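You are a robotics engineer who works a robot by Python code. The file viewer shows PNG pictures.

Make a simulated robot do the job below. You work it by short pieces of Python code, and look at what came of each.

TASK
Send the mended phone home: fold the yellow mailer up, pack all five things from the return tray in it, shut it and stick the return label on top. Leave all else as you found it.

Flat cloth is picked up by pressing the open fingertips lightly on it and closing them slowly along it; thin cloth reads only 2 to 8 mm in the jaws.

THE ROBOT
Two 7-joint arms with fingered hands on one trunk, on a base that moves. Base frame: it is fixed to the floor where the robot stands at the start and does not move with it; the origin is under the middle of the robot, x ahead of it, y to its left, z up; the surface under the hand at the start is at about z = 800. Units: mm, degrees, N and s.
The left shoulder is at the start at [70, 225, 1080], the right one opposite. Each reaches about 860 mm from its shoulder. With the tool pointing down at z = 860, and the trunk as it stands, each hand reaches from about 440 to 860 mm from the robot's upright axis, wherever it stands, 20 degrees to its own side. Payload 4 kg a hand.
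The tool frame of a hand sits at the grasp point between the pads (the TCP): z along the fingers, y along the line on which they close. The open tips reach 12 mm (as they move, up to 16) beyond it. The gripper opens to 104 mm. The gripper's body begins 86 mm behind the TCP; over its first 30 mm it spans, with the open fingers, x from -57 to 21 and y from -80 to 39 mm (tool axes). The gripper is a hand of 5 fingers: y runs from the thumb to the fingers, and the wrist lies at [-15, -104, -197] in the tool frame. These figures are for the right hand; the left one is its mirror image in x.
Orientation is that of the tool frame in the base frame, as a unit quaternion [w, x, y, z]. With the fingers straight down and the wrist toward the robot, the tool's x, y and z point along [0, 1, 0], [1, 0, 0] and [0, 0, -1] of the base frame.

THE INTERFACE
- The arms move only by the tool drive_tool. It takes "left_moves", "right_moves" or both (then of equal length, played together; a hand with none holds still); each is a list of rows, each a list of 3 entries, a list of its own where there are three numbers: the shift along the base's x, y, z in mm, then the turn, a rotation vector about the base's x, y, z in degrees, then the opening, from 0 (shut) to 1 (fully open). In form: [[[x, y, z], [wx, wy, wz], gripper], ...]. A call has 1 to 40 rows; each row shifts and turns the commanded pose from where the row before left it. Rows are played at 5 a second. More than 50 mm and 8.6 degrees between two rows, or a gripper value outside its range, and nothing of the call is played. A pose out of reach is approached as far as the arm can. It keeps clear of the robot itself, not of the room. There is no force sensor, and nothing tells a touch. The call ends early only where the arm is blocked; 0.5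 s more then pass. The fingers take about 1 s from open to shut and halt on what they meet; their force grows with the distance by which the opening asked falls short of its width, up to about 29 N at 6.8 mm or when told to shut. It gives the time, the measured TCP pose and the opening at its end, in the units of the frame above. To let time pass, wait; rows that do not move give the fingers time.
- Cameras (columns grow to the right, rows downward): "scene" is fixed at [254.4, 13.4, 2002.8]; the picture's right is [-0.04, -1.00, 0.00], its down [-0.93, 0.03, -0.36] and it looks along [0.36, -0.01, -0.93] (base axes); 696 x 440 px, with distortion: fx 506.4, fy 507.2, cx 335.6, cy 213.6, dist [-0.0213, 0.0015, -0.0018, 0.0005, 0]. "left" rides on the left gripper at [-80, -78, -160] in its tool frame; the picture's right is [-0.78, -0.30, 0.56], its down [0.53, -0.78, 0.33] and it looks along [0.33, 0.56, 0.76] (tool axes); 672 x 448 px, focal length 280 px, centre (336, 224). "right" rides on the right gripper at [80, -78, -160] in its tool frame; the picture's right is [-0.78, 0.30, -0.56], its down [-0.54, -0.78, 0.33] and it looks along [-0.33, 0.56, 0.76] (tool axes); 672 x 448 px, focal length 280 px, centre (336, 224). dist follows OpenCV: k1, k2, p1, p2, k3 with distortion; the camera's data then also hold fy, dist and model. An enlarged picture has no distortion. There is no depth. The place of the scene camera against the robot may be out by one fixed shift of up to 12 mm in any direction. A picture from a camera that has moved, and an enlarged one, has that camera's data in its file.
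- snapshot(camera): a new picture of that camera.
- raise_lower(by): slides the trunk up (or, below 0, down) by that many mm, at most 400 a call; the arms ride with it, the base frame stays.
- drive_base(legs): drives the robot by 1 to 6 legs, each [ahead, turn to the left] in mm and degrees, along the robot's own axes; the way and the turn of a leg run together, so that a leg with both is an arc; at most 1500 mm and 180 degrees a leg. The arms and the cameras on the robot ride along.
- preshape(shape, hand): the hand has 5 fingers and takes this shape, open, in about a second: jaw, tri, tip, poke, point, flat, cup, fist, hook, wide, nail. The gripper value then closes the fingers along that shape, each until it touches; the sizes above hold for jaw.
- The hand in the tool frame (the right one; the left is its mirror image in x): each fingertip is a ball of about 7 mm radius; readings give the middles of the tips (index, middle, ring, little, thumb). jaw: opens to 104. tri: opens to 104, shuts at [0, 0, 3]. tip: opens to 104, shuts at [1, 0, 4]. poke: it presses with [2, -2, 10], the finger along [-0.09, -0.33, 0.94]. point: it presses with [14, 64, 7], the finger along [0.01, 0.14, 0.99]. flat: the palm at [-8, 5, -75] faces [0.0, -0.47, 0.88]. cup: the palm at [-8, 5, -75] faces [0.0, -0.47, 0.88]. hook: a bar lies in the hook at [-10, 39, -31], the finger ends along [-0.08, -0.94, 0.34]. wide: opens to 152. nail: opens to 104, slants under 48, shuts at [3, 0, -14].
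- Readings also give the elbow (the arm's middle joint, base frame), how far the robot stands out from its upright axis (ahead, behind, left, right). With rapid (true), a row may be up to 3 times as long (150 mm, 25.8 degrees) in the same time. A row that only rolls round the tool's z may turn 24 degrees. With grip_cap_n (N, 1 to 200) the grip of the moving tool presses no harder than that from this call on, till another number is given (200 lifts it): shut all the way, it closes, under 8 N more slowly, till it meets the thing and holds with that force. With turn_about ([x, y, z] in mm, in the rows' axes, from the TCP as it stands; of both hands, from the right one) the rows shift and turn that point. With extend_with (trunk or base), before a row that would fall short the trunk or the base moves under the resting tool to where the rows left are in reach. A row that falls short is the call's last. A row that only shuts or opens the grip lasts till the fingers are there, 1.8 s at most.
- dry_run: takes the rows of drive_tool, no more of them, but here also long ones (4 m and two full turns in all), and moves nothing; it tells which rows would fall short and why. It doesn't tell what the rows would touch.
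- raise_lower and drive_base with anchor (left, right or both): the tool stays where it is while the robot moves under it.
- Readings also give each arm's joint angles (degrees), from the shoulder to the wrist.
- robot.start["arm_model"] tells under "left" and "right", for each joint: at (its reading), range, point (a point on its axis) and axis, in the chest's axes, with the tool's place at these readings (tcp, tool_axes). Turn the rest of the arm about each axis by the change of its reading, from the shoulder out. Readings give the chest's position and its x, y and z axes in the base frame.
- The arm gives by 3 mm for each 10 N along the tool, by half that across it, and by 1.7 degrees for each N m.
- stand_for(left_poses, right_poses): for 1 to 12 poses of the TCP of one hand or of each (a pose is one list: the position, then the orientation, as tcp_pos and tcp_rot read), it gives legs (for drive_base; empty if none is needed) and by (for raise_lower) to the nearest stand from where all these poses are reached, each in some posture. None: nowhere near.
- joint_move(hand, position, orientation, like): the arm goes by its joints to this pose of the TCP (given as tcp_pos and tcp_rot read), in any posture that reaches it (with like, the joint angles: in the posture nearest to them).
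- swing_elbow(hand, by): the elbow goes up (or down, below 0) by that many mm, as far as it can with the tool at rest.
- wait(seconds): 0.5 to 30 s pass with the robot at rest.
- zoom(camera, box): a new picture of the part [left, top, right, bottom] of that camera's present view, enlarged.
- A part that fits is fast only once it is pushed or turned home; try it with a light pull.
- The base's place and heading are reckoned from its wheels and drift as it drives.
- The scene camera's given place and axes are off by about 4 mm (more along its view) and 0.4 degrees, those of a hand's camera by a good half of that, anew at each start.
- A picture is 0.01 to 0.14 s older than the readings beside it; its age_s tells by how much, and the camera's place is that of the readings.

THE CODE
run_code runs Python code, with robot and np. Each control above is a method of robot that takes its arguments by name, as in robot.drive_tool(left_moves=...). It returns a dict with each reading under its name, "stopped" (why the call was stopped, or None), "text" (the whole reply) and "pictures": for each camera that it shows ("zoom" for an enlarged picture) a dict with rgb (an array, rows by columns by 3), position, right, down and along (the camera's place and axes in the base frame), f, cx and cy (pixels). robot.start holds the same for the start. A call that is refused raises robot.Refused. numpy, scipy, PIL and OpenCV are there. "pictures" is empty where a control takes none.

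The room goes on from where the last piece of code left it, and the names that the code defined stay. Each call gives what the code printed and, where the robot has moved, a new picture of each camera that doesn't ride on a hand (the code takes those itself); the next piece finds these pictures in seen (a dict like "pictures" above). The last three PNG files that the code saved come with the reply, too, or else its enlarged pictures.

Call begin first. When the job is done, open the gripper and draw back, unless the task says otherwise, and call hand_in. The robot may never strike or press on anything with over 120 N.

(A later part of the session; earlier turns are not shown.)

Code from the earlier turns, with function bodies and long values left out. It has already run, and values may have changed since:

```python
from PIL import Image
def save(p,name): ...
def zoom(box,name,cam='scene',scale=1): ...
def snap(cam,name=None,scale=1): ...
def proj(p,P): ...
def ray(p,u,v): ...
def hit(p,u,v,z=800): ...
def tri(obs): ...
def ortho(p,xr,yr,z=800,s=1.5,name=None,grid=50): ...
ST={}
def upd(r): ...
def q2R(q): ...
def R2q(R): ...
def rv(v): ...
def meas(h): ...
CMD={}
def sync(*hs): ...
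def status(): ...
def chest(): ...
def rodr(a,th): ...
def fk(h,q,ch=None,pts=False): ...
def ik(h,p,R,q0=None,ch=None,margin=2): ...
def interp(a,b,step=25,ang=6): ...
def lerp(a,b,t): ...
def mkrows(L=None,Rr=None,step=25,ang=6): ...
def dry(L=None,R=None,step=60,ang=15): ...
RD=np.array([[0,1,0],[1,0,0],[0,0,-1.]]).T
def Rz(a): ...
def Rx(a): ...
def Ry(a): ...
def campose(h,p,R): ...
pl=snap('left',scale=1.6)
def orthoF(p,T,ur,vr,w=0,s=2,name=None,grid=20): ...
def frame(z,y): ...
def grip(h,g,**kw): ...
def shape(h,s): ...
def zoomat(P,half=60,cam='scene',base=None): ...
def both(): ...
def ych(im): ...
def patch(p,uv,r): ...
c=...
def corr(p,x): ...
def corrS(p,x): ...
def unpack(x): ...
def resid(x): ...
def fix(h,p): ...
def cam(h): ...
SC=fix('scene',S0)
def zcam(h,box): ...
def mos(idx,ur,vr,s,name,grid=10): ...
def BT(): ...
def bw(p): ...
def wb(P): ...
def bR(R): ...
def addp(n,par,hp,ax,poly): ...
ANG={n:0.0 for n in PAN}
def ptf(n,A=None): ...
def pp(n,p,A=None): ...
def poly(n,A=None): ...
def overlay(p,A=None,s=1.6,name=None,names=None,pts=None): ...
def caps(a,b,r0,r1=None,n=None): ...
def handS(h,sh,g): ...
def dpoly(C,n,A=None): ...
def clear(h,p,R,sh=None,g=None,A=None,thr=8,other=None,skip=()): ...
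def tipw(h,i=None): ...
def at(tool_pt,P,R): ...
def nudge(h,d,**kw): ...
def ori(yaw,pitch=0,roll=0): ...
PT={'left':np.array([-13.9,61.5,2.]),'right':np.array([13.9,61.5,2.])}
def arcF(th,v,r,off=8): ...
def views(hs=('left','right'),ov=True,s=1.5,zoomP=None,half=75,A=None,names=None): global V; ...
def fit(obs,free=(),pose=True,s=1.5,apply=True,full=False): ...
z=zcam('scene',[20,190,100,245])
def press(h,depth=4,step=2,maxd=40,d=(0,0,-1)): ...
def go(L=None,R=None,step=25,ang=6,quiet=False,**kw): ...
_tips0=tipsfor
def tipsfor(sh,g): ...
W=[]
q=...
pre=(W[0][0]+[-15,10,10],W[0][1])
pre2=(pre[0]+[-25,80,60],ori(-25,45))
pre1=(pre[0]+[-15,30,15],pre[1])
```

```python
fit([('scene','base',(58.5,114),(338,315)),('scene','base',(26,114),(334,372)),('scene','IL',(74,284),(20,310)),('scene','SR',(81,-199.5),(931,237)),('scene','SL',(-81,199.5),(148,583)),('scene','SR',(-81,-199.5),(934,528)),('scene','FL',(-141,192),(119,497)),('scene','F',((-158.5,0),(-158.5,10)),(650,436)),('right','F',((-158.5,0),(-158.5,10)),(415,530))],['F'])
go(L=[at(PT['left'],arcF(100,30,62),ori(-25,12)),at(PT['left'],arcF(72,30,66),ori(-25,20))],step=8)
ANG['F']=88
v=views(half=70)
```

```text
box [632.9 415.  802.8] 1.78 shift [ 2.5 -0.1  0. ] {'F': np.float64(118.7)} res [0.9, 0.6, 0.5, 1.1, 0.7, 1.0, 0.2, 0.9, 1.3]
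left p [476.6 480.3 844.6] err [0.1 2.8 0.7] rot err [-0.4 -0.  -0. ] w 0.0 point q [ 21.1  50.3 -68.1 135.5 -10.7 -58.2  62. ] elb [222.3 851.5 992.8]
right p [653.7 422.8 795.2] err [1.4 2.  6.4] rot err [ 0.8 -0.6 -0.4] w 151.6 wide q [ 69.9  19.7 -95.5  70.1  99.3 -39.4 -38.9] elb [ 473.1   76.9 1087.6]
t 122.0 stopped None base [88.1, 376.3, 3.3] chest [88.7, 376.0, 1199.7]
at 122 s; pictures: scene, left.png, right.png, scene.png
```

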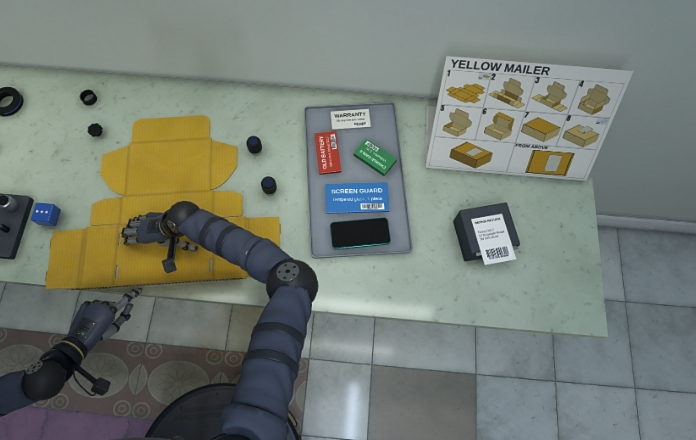

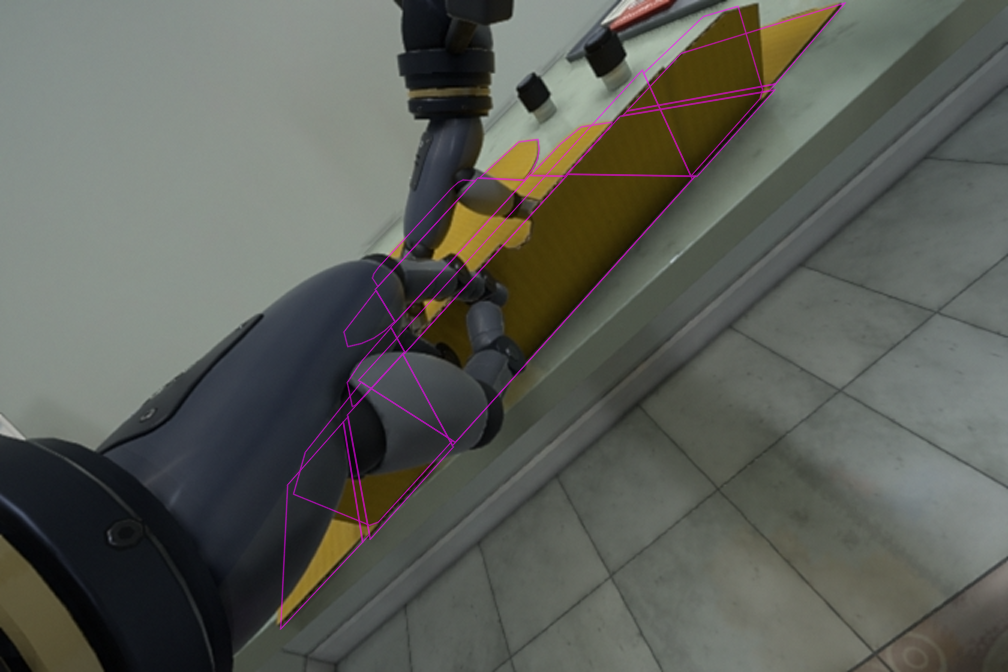

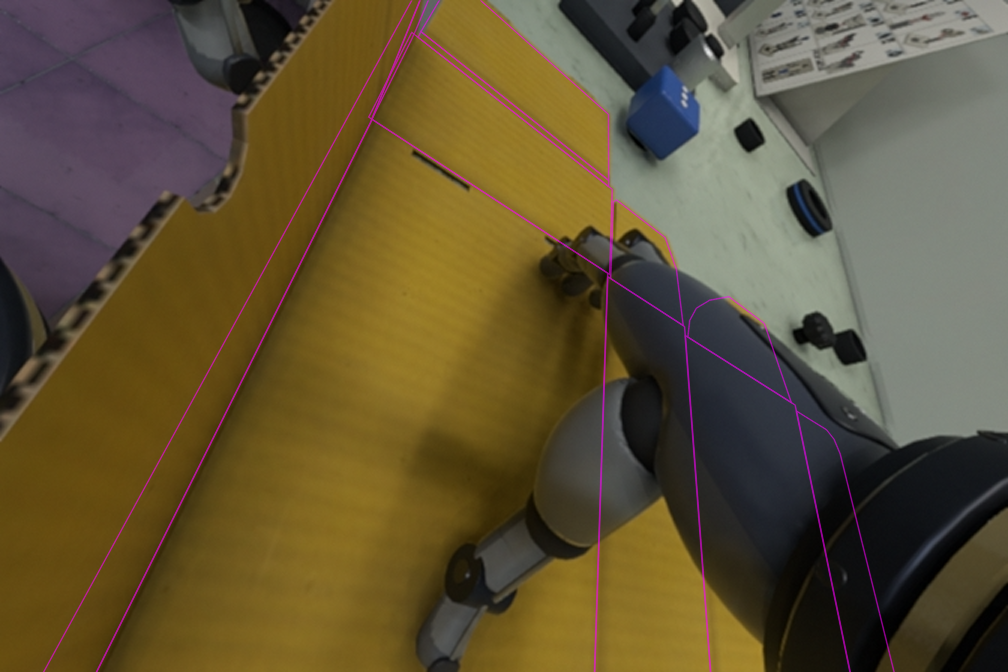

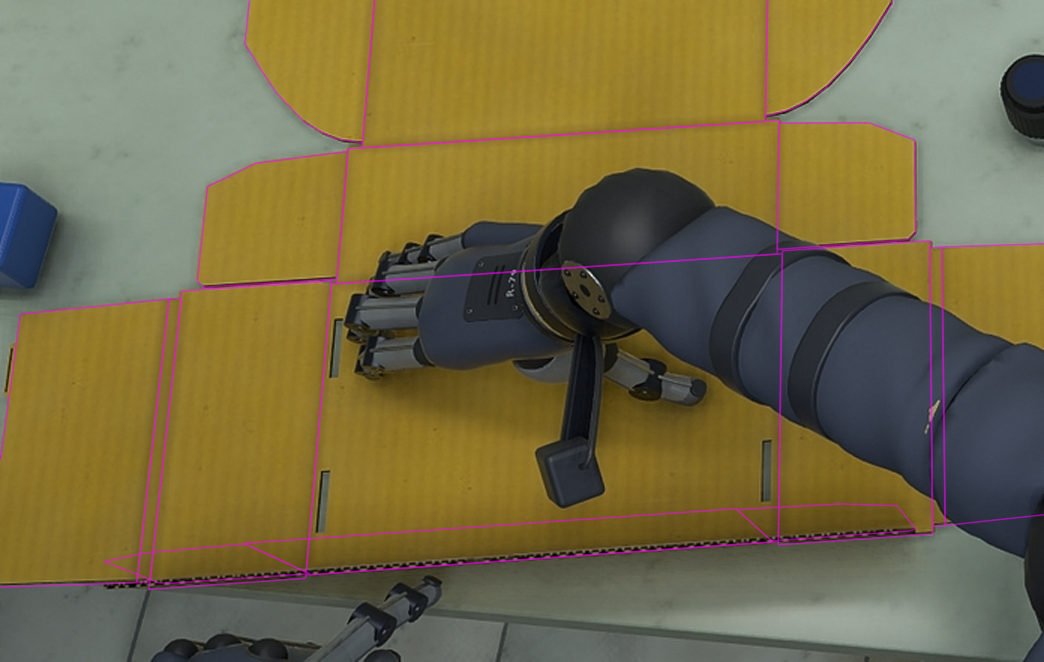

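```python
fit([('scene','FL',(-141,192),(104,586)),('scene','F',((-158.5,0),(-158.5,10)),(650,548)),('right','F',((-158.5,0),(-158.5,10)),(90,290))],['F'],pose=False)
print(clear('right',*meas('right'),A=dict(ANG,F=140),skip=('base','table'),thr=15))
W=[at(PT['left'],arcF(th,30,62),ori(-25,12)) for th in(90,105,120,131,140)]
print(clear('left',*W[-1],A=dict(ANG,F=138),other=meas('right')))
go(L=W,step=8)
p1=cam('right')
go(L=W[::-1][1:]+[at(PT['left'],arcF(72,30,66),ori(-25,20))],step=12)
ANG['F']=137; overlay(p1,s=1.5,name='a.png')
ANG['F']=90
v=views(hs=('right',),half=70)
```

```text
box [632.9 415.  802.8] 1.78 shift [0. 0. 0.] {'F': np.float64(76.1)} res [0.8, 0.1, 0.8]
['F:tmeta 12', 'B:rdist 14', 'B:rtip 10']
['F:idist 4', 'F:itip -2']
left p [544.2 482.1 840.8] err [-0.7  1.6  2.8] rot err [-0.6 -0.6 -0.5] w 0.0 point q [ 34.4  45.2 -66.8 124.2  11.5 -58.9  52.5] elb [ 282.1  833.3 1004.6]
right p [653.4 422.4 795. ] err [1.1 1.6 6.2] rot err [ 0.8 -0.6 -0.4] w 151.6 wide q [ 69.8  19.7 -95.5  70.   99.3 -39.4 -39. ] elb [ 473.1   76.9 1087.6]
t 124.8 stopped None base [88.0, 376.3, 3.3] chest [88.0, 375.9, 1200.0]
left p [475.1 480.2 844.4] err [-1.4  2.7  0.5] rot err [-0.3  0.  -0. ] w 0.0 point q [ 22.1  50.4 -69.1 135.8 -10.5 -58.6  62.4] elb [227.6 853.3 995.6]
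right p [653.7 422.8 794.9] err [1.4 2.  6.1] rot err [ 0.9 -0.6 -0.4] w 151.6 wide q [ 69.9  19.8 -95.4  70.2  99.3 -39.4 -38.9] elb [ 473.1   76.9 1087.6]
t 126.9 stopped None base [88.1, 376.3, 3.3] chest [89.1, 375.9, 1199.5]
at 127 s; pictures: scene, a.png, right.png, scene.png
```

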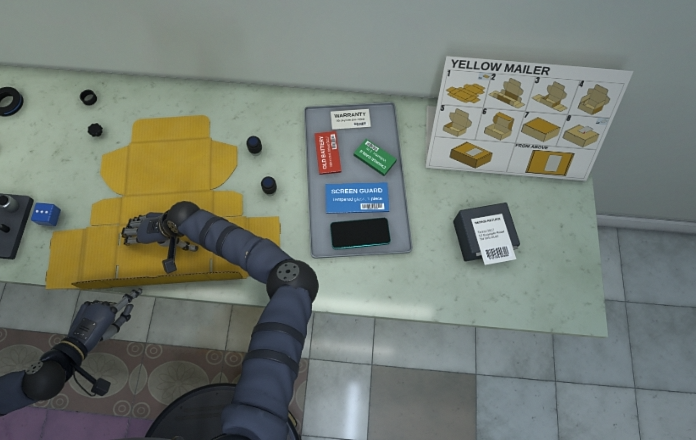

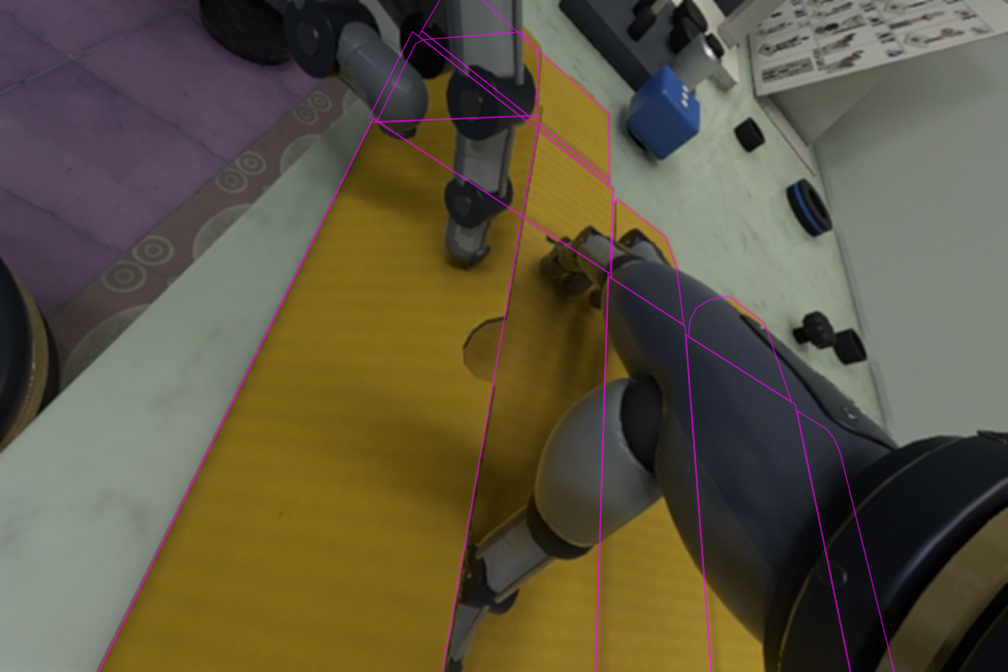

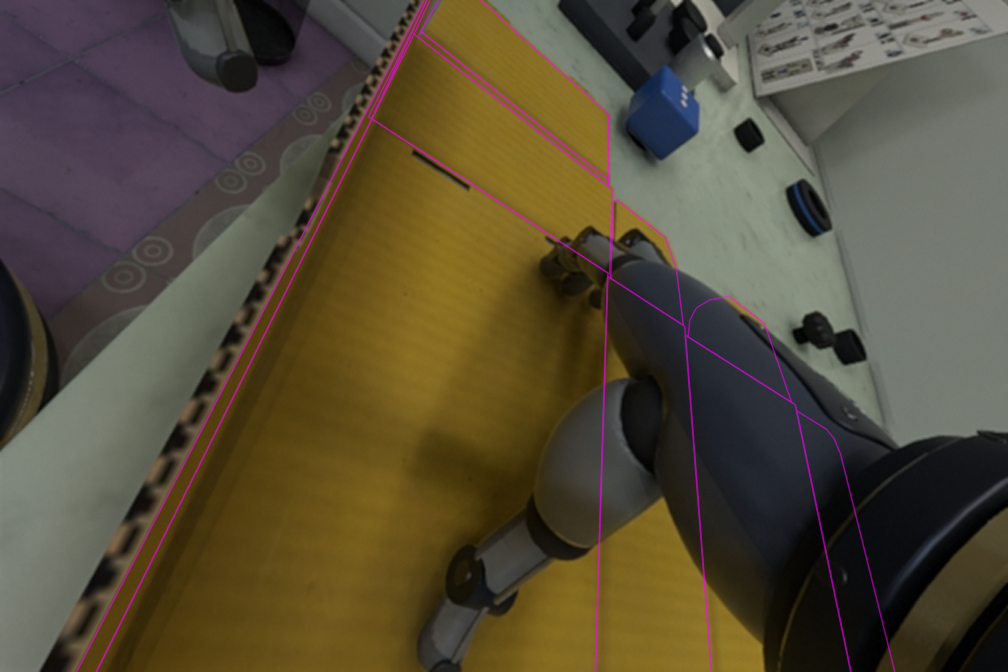

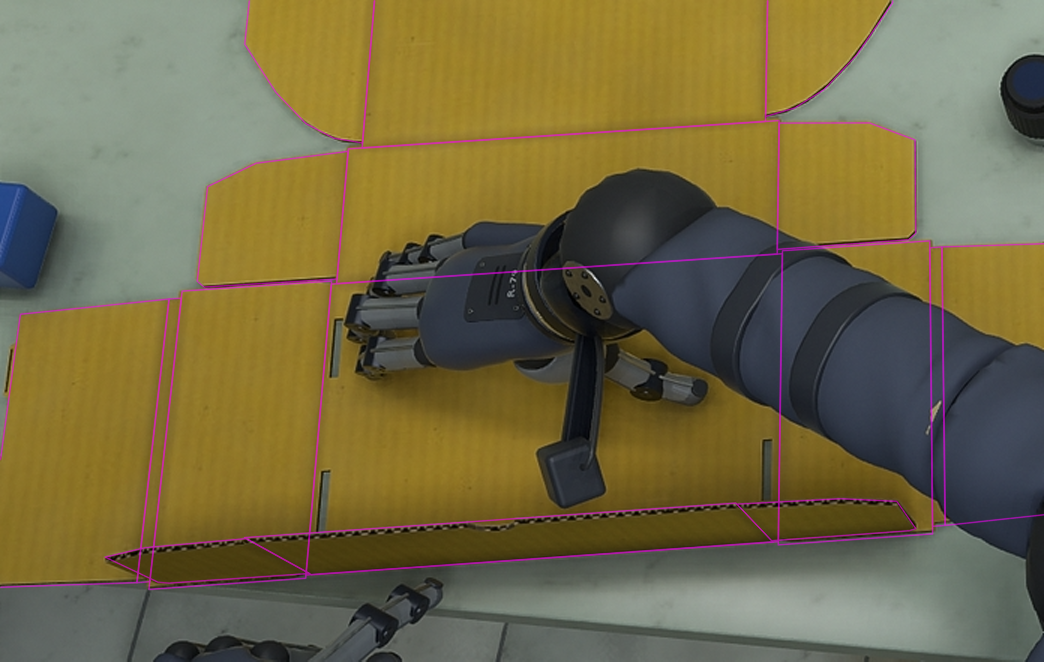

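```python
ANG['F']=89.3
go(L=[(CMD['left'][0]+[-5,20,60],ori(-25,20)),(bw([-60,150,130]),ori(-15,0))],quiet=True)
shape('left','nail'); grip('left',0.42); upd(robot.wait(seconds=0.5)); print(ST['left_fingertips'],ST['left_width'])
pl=cam('left')
c=proj(pl,meas('left')[0]+meas('left')[1]@[0,0,-14])[0]; print(c)
z=zcam('left',[c[0]-75,c[1]-50,c[0]+75,c[1]+50]); Image.fromarray(z['rgb']).resize((1008,672)).save('a.png')
z=fix('scene',zoomat(meas('left')[0],30,base=SC)); Image.fromarray(z['rgb']).save('b.png')
Image.fromarray(cam('right')['rgb']).save('c.png')
```

```text
TEXT ['left hand out of reach, approached as far as the arm can: row 3 (row 3: joint 4 at its end (1 is at the shoulder); short by 9.0 mm and 0.0 degrees)']
STOPPED None
left p [472.3 495.8 896.8] err [-96.  -67.2 -36. ] rot err [ -6.5 -19.1  -9.9] w 0.0 point q [ 26.1  55.4 -65.1 143.9  -1.4 -63.   60.3] elb [ 230.2  872.3 1021.9]
right p [653.6 422.8 794.9] err [1.3 2.  6.1] rot err [ 1.  -0.5 -0.4] w 151.6 wide q [ 69.8  19.8 -95.4  70.2  99.4 -39.4 -39.1] elb [ 473.5   77.2 1089.1]
t 128.1 stopped None base [88.0, 376.3, 3.3] chest [89.1, 376.0, 1199.4]
Traceback (most recent call last):
  File "code33", line 3, in <module>
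    go(L=[(CMD['left'][0]+[-5,20,60],ori(-25,20)),(bw([-60,150,130]),ori(-15,0))],quiet=True)
    ~~^^^^^^^^^^^^^^^^^^^^^^^^^^^^^^^^^^^^^^^^^^^^^^^^^^^^^^^^^^^^^^^^^^^^^^^^^^^^^^^^^^^^^^^
  File "code27", line 12, in go
    print('STOPPED',r['stopped']); status(); sync(*rows.keys()); raise RuntimeError('stopped')
                                                                 ^^^^^^^^^^^^^^^^^^^^^^^^^^^^^
RuntimeError: stopped
at 128 s; pictures: scene
```

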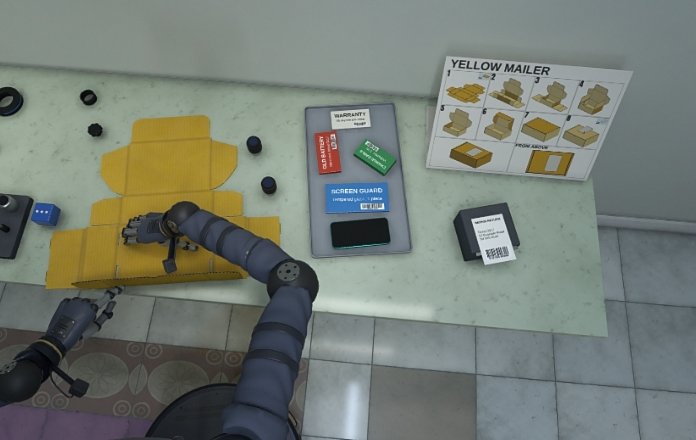

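```python
go(L=[([478,520,915],ori(-25,0)),(bw([-60,170,130]),ori(-15,0))],quiet=True)
shape('left','nail'); grip('left',0.42); upd(robot.wait(seconds=0.5)); print(ST['left_fingertips'],ST['left_width'])
pl=cam('left')
c=proj(pl,meas('left')[0]+meas('left')[1]@[0,0,-14])[0]; print(c)
z=zcam('left',[c[0]-75,c[1]-50,c[0]+75,c[1]+50]); Image.fromarray(z['rgb']).resize((1008,672)).save('a.png')
z=fix('scene',zoomat(meas('left')[0],30,base=SC)); Image.fromarray(z['rgb']).save('b.png')
Image.fromarray(cam('right')['rgb']).save('c.png')
```

```text
[[-0.8, 29.3, -14.1], [8.9, -5.0, -46.8], [25.4, -7.2, -55.3], [36.6, -7.3, -62.0], [-1.3, -29.4, -14.6]] 43.8
[327.6 268.3]
at 134 s; pictures: scene, a.png, b.png, c.png
```

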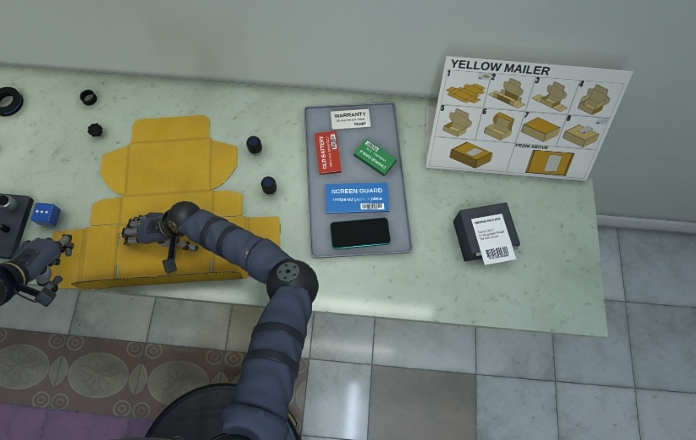

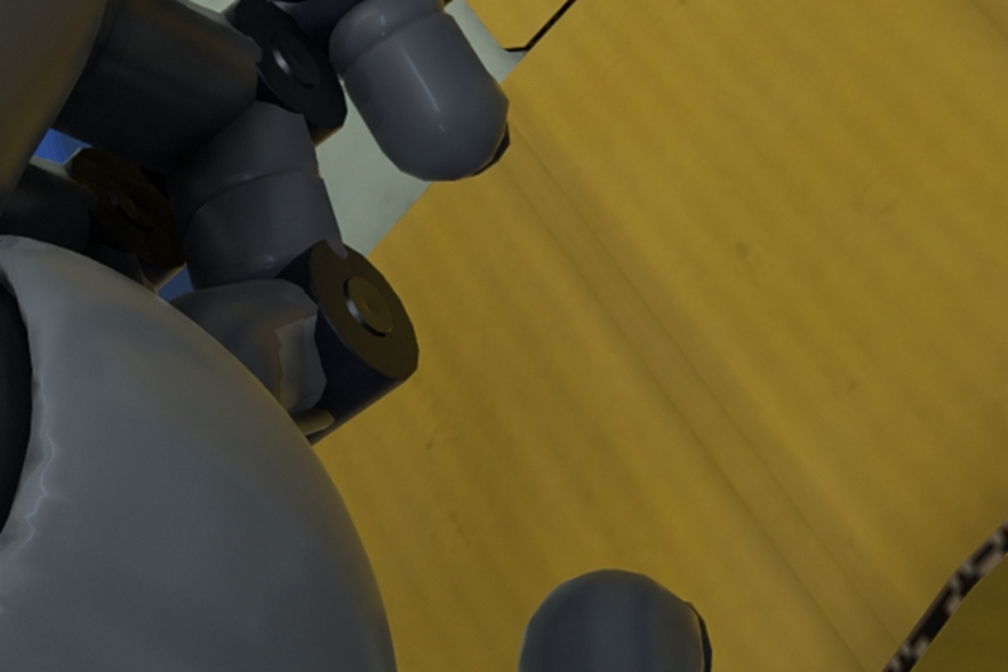

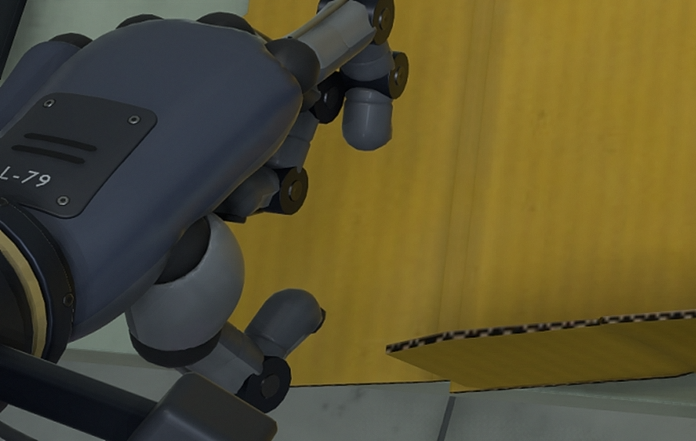

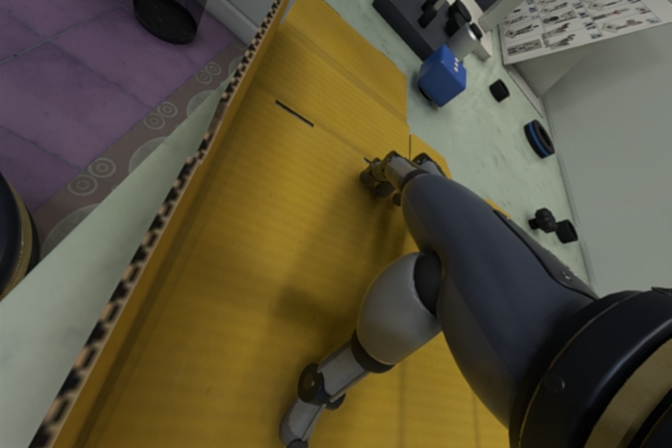

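```python
TN=np.array([-1.3,-29.4,-14.6])
Rn=ori(-85,4)
w0=at(TN,bw([-5,284+20,45]),Rn); w1=at(TN,bw([-5,284+16,14]),Rn)
print(clear('left',*w0,thr=15),clear('left',*w1,thr=15))
go(L=[(bw([-30,240,110]),ori(-50,0)),w0,w1])
press('left',1.5,step=1)
print(ST['left_fingertips'],wb(tipw('left')))
pl=cam('left'); c=proj(pl,tipw('left',4))[0]
z=zcam('left',[c[0]-75,c[1]-60,c[0]+75,c[1]+40]); overlay(z,s=1.5,name='a.png',names=['IL'])
```

```text
[] ['IL:idist 14', 'IL:itip 9', 'IL:ttip 12', 'table:itip 11', 'table:thumb 5', 'table:ttip 7']
left p [622.3 685.4 803.9] err [-1.2  0.7 -0.4] rot err [-0.1  0.   0.2] w 43.8 nail q [ 48.2  46.5 -55.1  66.5 105.4 -72.  -82.7] elb [ 321.2  840.5 1049.6]
right p [653.3 422.4 795. ] err [1.  1.6 6.2] rot err [ 1.  -0.6 -0.1] w 151.9 wide q [ 69.8  19.7 -95.4  70.   99.4 -39.3 -39.2] elb [ 474.2   78.4 1089.3]
t 137.4 stopped None base [88.1, 376.3, 3.3] chest [88.5, 376.5, 1201.2]
pressed 11 err 1.7 tips z [811.2 841.3 849.6 856.3 808.3]
[[-0.8, 29.3, -14.1], [8.9, -5.0, -46.8], [25.4, -7.2, -55.3], [36.6, -7.3, -62.0], [-0.6, -29.7, -15.5]] [[  0.5 242.2   8.4]
 [  7.2 279.4  38.5]
 [ 23.4 283.6  46.8]
 [ 34.5 285.1  53.5]
 [ -4.2 301.    5.5]]
at 144 s; pictures: scene, a.png
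```

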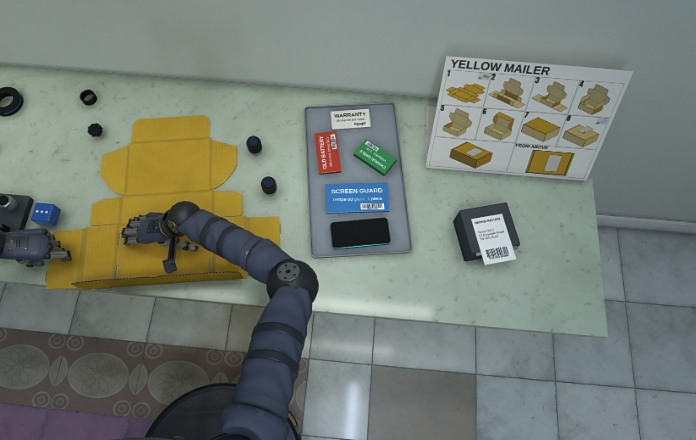

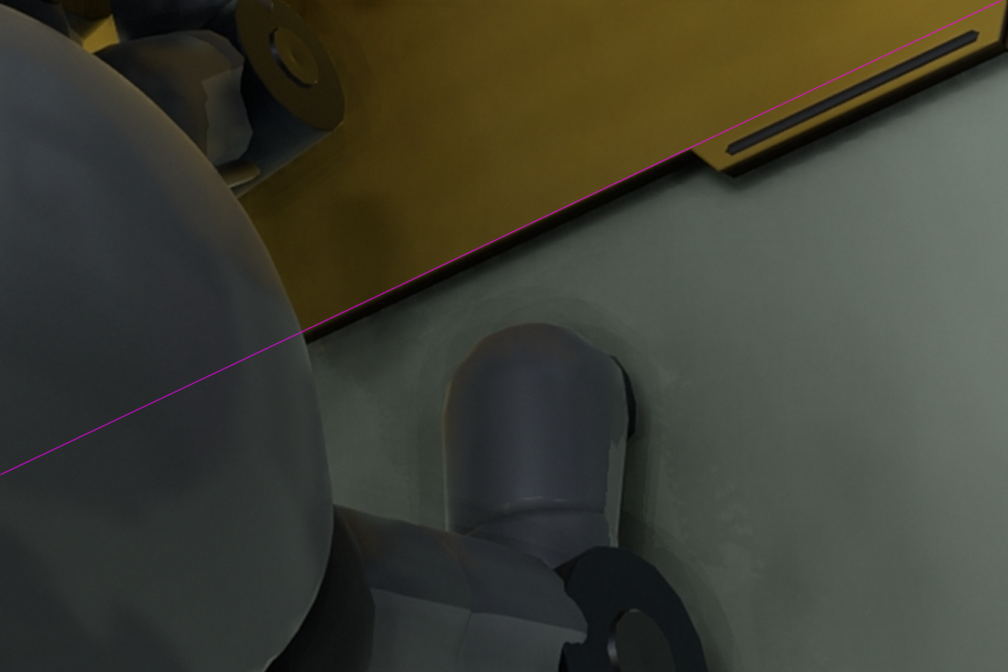

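```python
p,R=CMD['left']; t=p+R@TN
go(L=at(TN,t,ori(-85,8)),quiet=True)
for i in range(4):
    nudge('left',bR(np.eye(3))@[0,-3.5,0],quiet=True); print(wb(tipw('left'))[[0,4]].ravel(),meas('left')[0]-CMD['left'][0],ST['left_fingertips'][4])
def thumbshot(name,h='left',i=4,names=['IL']):
    pl=cam(h); c=proj(pl,tipw(h,i))[0]
    z=zcam(h,[c[0]-75,c[1]-60,c[0]+75,c[1]+40]); overlay(z,s=1.2,name=name,names=names)
thumbshot('a.png')
nudge('left',bR(np.eye(3))@[0,-1,12],step=3); print(wb(tipw('left'))[[0,4]].ravel())
thumbshot('b.png'); overlay(cam('right'),s=1.5,name='c.png')
```

```text
[  0.1 240.8  12.5  -4.7 299.2   6. ] [-0.5  2.3  2. ] [-0.6, -29.7, -15.5]
[  0.5 236.9  11.8  -4.2 295.3   5.3] [0.  1.9 1.3] [-0.6, -29.7, -15.5]
[ -0.9 232.3  12.5  -6.5 289.5   5.7] [-1.4  0.8  2. ] [-1.6, -28.6, -15.1]
[  0.2 228.8  11.3  -5.4 287.2   4.5] [-0.3  0.8  0.7] [-1.4, -29.7, -15.4]
left p [623.4 671.3 807.5] err [-0.6  2.4  0.1] rot err [-0.   0.1 -0.2] w 43.6 nail q [ 46.8  45.4 -52.9  66.2 107.6 -72.3 -84.1] elb [ 319.3  837.8 1043.3]
right p [653.1 422.5 795.4] err [0.8 1.7 6.6] rot err [ 1.2 -0.7 -0.3] w 151.2 wide q [ 69.7  19.8 -95.3  70.1  99.5 -39.2 -39.4] elb [ 473.4   74.4 1089.9]
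t 148.5 stopped None base [88.0, 376.3, 3.3] chest [88.5, 377.6, 1200.5]
[ -0.1 229.5  22.8  -4.9 288.   14.2]
at 148 s; pictures: scene, a.png, b.png, c.png
```

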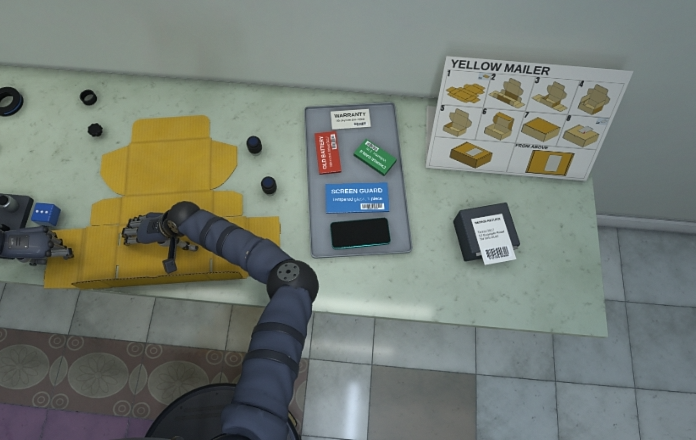

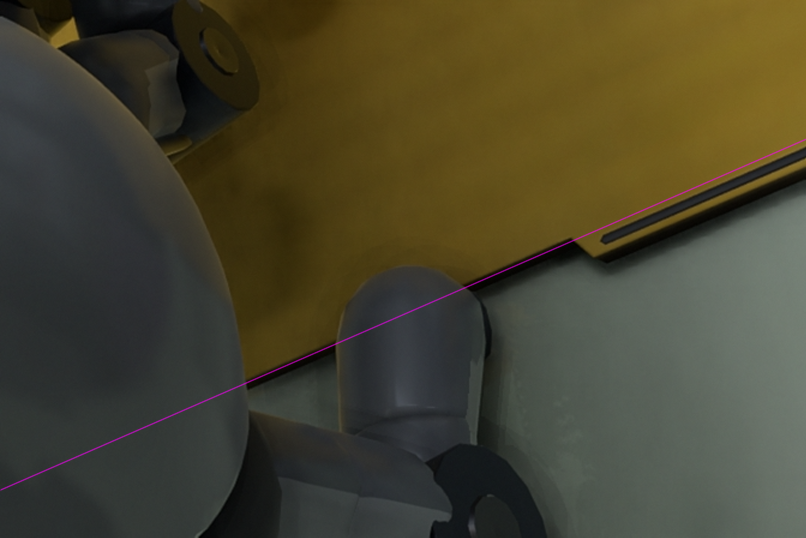

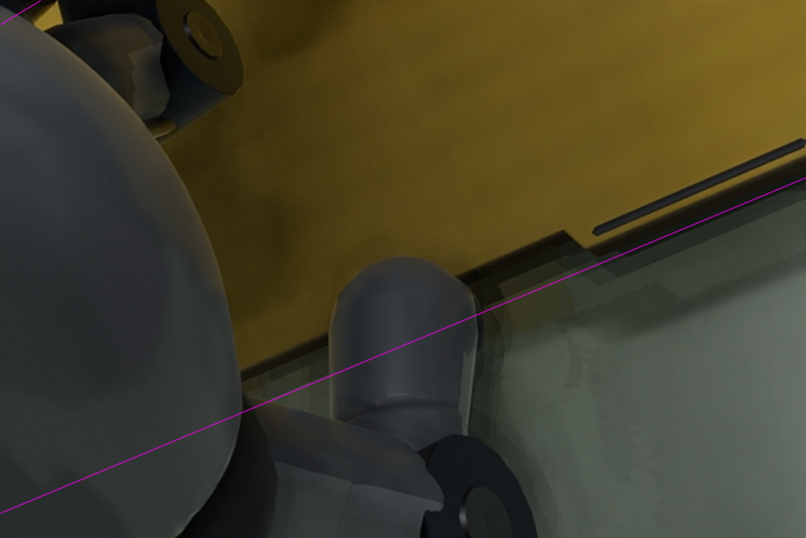

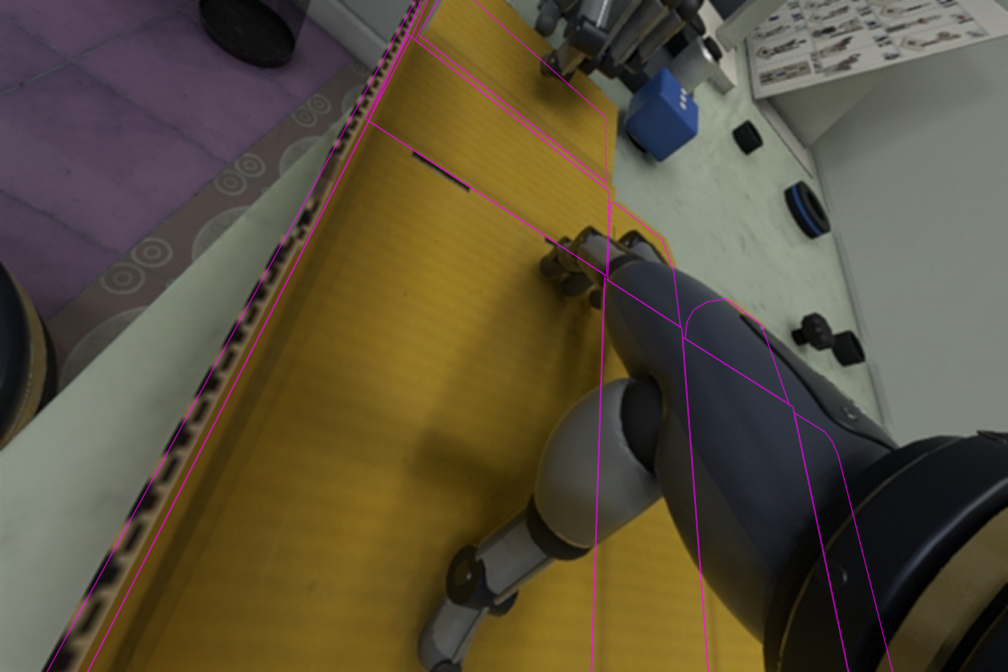

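```python
nudge('left',[0,0,-9],step=3,quiet=True); nudge('left',bR(np.eye(3))@[0,12,1],step=4,quiet=True); nudge('left',[0,0,60],quiet=True)
go(L=(bw([20,200,140]),ori(-40,0)),R=(bw([22,-10,120]),ori(70)))
upd(robot.drive_base(legs=[[90,0]])); sync(); status()
v=views(half=85)
```

```text
left p [645.7 615.7 942.2] err [-1.   0.2 -0.6] rot err [-0.1 -0.2  0.2] w 44.0 nail q [ 59.2  53.1 -59.1 100.8  72.8 -61.3   0.5] elb [ 323.2  868.6 1102.7]
right p [654.9 404.2 923. ] err [-0.3 -1.5  0.2] rot err [-0.  -0.2 -0.1] w 151.7 wide q [ 84.3  27.4 -95.7  86.6  92.6 -44.9 -12.4] elb [ 477.2   36.8 1169.4]
t 154.2 stopped None base [88.0, 376.3, 3.3] chest [89.7, 376.8, 1201.6]
left p [738.6 621.6 942.9] err [0. 0. 0.] rot err [0. 0. 0.] w 44.0 nail q [ 59.1  53.1 -59.1 100.7  72.9 -61.2   0.4] elb [ 414.   872.9 1103.9]
right p [748.  410.6 924.5] err [0. 0. 0.] rot err [0. 0. 0.] w 151.7 wide q [ 84.2  27.3 -95.6  86.3  93.  -45.1 -12.8] elb [ 572.8   41.7 1169.5]
t 155.9 stopped None base [182.9, 380.3, 3.1] chest [179.8, 381.2, 1201.0]
at 156 s; pictures: scene, left.png, right.png, scene.png
```

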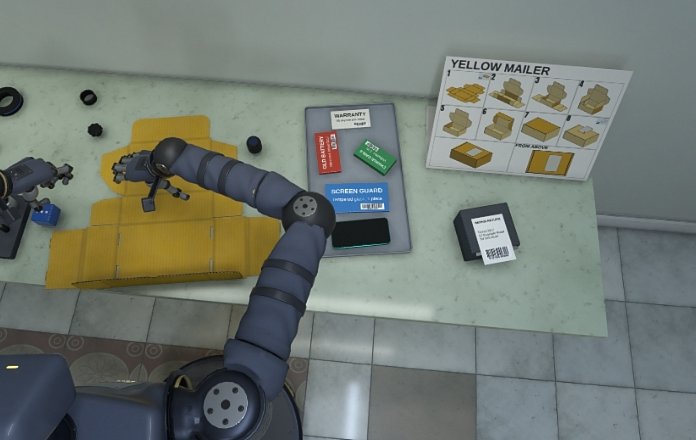

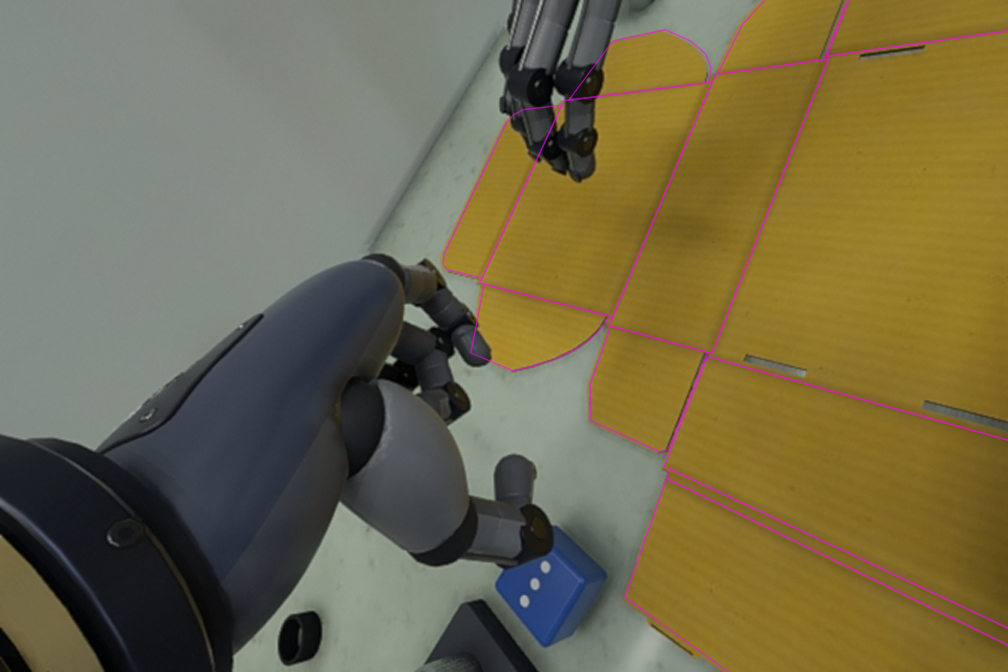

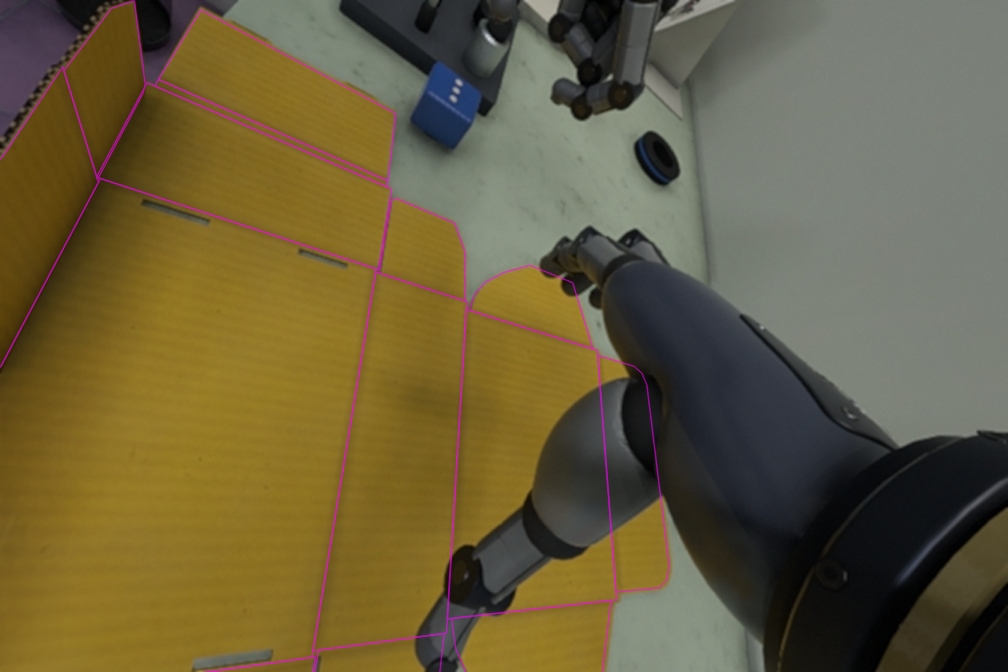

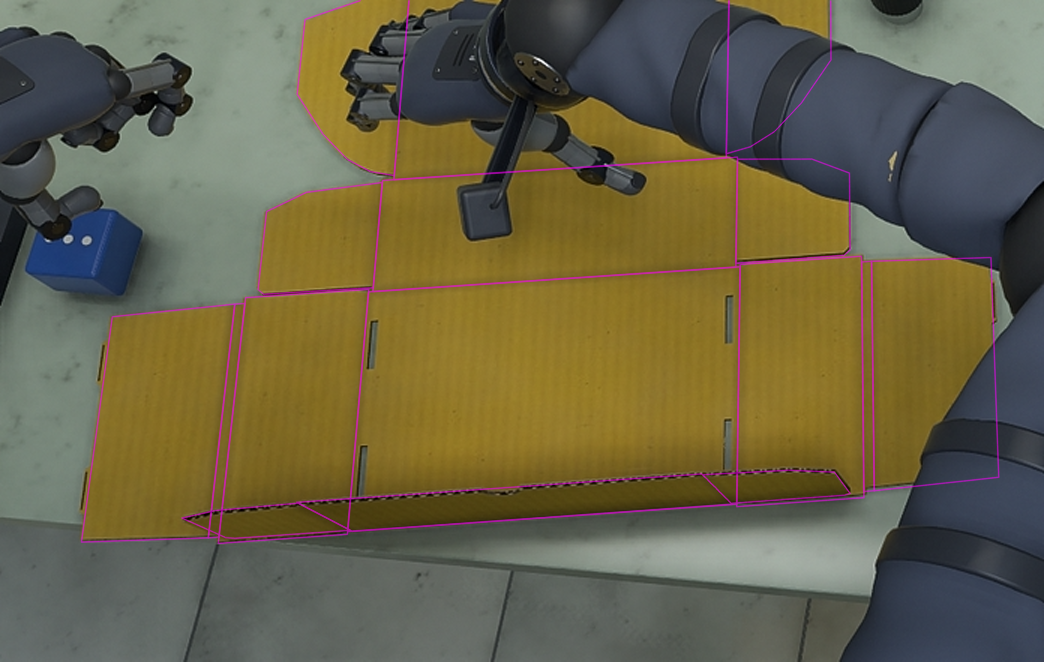

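```python
for s,n in((1,'L'),(-1,'R')):
    addp('W'+n,'lid',[0,s*110,0],[s,0,0],[(160.5,s*110),(306,s*110),(283,s*180),(226,s*180),(201,s*164),(187.5,s*154),(175.8,s*144),(167.5,s*134),(163,s*124)])
eW=np.array([172.7,140.5,0]); nW=np.array([-0.77,0.64,0])
holdR=(bw([20,-20,0]),ori(80))
def nailB(B,gap=3.0,om=None,lag=None):
    om=np.interp(B,[0,5,18,75],[0,9,16,21]) if om is None else om
    A=dict(ANG,B=B,WL=om,lid=-4*np.cos(np.radians(B))*min(B/5,1))
    c=pp('WL',eW+nW*gap+[0,0,5.0],A)
    lag=np.interp(B,[0,10,30,75],[0,8,14,16]) if lag is None else lag
    R=bR(Ry(-(B-lag))@Rz(-40)@Ry(-8)@RD)
    return at(TN,c,R),A
q=None
for B in(0,5,10,18,30,45,60,75):
    w,A=nailB(B); q,e=ik('left',*w,q0=q)
    print(B,w[0],q,round(e,1),clear('left',*w,A=A,other=(holdR[0]+[0,0,-8],holdR[1]),thr=10))
r=dry(L=[(nailB(0)[0][0]+[0,0,40],nailB(0)[0][1])]+[nailB(B)[0] for B in(0,18,30,45,60,75)])
```

```text
0 [824.1 544.4 797.4] [ 51.1  32.  -63.8  71.9  66.4 -38.5 -11.2] 0.0 ['lid:idist 9', 'lid:itip 5', 'BL:thumb -8', 'BL:ttip 8', 'WL:itip 6', 'WL:thumb 0', 'WL:ttip -3', 'table:itip 7', 'table:thumb -6', 'table:ttip -2']
5 [823.8 543.2 810. ] [ 51.4  33.  -63.5  74.4  64.7 -39.   -9.2] 0.0 ['lid:itip 10', 'BL:thumb -2', 'WL:thumb 0', 'WL:ttip -3', 'table:thumb 6']
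10 [822.  542.6 819.7] [ 51.4  34.  -63.2  76.9  63.  -39.2  -7.3] 0.0 ['lid:itip 8', 'BL:thumb 0', 'WL:itip 9', 'WL:thumb 0', 'WL:ttip -3']
18 [817.7 541.6 836.5] [ 48.9  36.6 -61.4  83.5  55.2 -36.6  -2.4] 0.0 ['lid:itip 8', 'BL:thumb 3', 'WL:itip 10', 'WL:thumb 0', 'WL:ttip -3']
30 [807.9 541.  857.3] [ 43.   39.2 -56.7  92.1  42.5 -33.6   3.3] 0.0 ['lid:itip 6', 'BL:thumb 5', 'WL:itip 8', 'WL:lcurl 7', 'WL:rcurl 9', 'WL:thumb 0', 'WL:ttip -3']
45 [789.8 540.1 881.4] [ 28.9  39.2 -45.  102.   22.5 -27.7   6.2] 0.0 ['lid:idist 10', 'lid:itip 5', 'BL:thumb 6', 'WL:itip 8', 'WL:lcurl 5', 'WL:rcurl 8', 'WL:thumb 0', 'WL:ttip -3']
60 [766.  539.  899.7] [ 13.4  34.7 -32.8 107.8   7.1 -17.7   2.4] 0.0 ['F:cam 9', 'lid:idist 9', 'lid:itip 5', 'BL:thumb 7', 'WL:itip 8', 'WL:lcurl 4', 'WL:mcurl 10', 'WL:rcurl 6', 'WL:thumb 0', 'WL:ttip -3']
75 [738.2 537.8 911.1] [  0.7  27.6 -23.5 109.1  -2.1  -1.7  -6. ] 0.0 ['F:cam -7', 'lid:idist 8', 'lid:itip 4', 'FL:cam -8', 'BL:thumb 9', 'WL:itip 7', 'WL:lcurl 2', 'WL:mcurl 9', 'WL:rcurl 5', 'WL:thumb 1', 'WL:ttip -3']
9 every row is in reach
left fingertips at the last pose, as now bent (base frame): [[734.0, 520.0, 938.0], [697.0, 550.0, 933.0], [694.0, 565.0, 943.0], [691.0, 575.0, 952.0], [716.0, 556.0, 896.0]]
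at 156 s; pictures: scene
```

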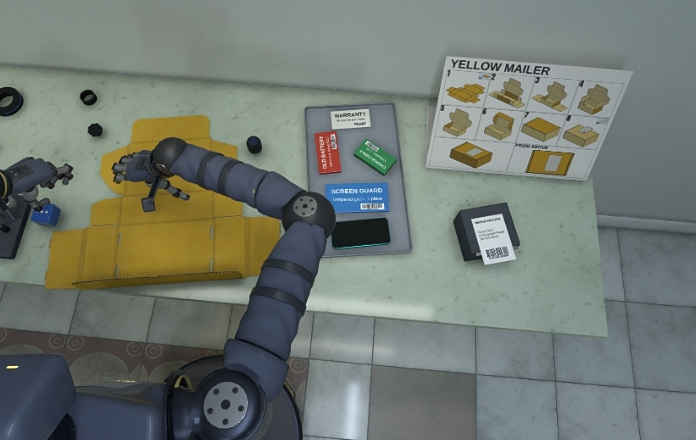

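```python
go(R=[(bw([20,-20,60]),ori(80)),(bw([20,-20,-1]),ori(80))],L=[(bw([120,170,100]),ori(-45,5))],quiet=True)
press('right',5.5)
eW=np.array([174.8,143,0]); nW=np.array([-0.74,0.67,0])
def nailB(B,gap=3.0,om=None,lag=None,dz=0):
    om=np.interp(B,[0,5,18,75],[0,9,17,23]) if om is None else om
    A=dict(ANG,B=B,WL=om,lid=-4*np.cos(np.radians(B))*min(B/5,1))
    c=pp('WL',eW+nW*gap+[0,0,5.0+dz],A)
    lag=np.interp(B,[0,10,30,75],[0,6,11,13]) if lag is None else lag
    R=bR(Ry(-(B-lag))@Rz(-45)@Ry(-5)@RD)
    return at(TN,c,R),A
go(L=[nailB(0,11,dz=30)[0],nailB(0,11,dz=7)[0]],quiet=True)
press('left',1.5,step=1); print(wb(tipw('left'))[[0,4]], meas('left')[0]-CMD['left'][0])
thumbshot('a.png',names=['WL','BL'])
```

```text
pressed 6 err 5.9 tips z [810.8 811.4 814.1 833.9 809.8]
pressed 3 err 1.9 tips z [818.2 848.  856.3 863.1 815. ]
[[208.7 109.7  15.4]
 [166.8 150.5  12.2]] [0.2 0.4 1.9]
at 167 s; pictures: scene, a.png
```

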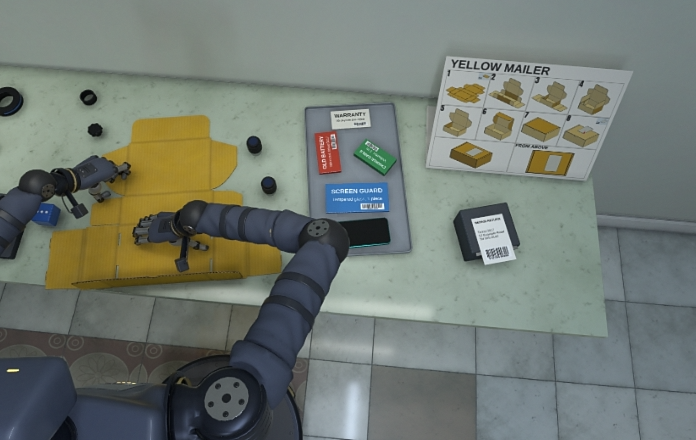

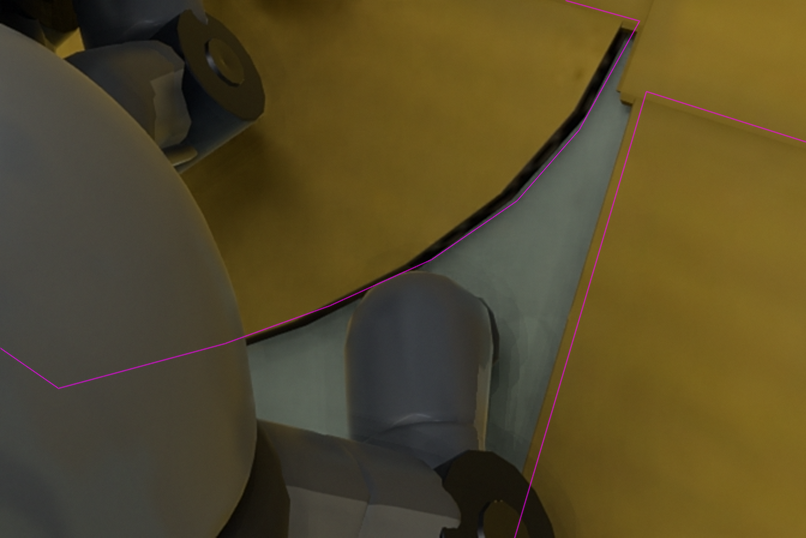

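```python
go(L=nailB(0,11,dz=-1.5)[0],step=2,quiet=True); print(wb(tipw('left'))[[0,4]].ravel(), meas('left')[0]-CMD['left'][0])
go(L=nailB(0,2.5,dz=-1.5)[0],step=2,quiet=True); print(wb(tipw('left'))[[0,4]].ravel(), meas('left')[0]-CMD['left'][0])
thumbshot('a.png',names=['WL','BL'])
go(L=[nailB(B,2.5)[0] for B in(2,5,8,12)],step=3,ang=2,quiet=True); print(wb(tipw('left'))[[0,4]].ravel(), meas('left')[0]-CMD['left'][0])
ANG.update(nailB(12)[1])
thumbshot('b.png',names=['WL','BL','B','lid']); overlay(cam('right'),s=1.5,name='c.png')
```

```text
[209.8 109.6   8.9 167.7 149.7   5. ] [1.4 0.3 0.8]
[215.  105.1  10.1 173.1 146.8   6.1] [0.1 1.4 2.1]
[210.1 101.5  40.4 167.4 142.1  32.9] [-0.4 -0.   0.8]
at 171 s; pictures: scene, a.png, b.png, c.png
```

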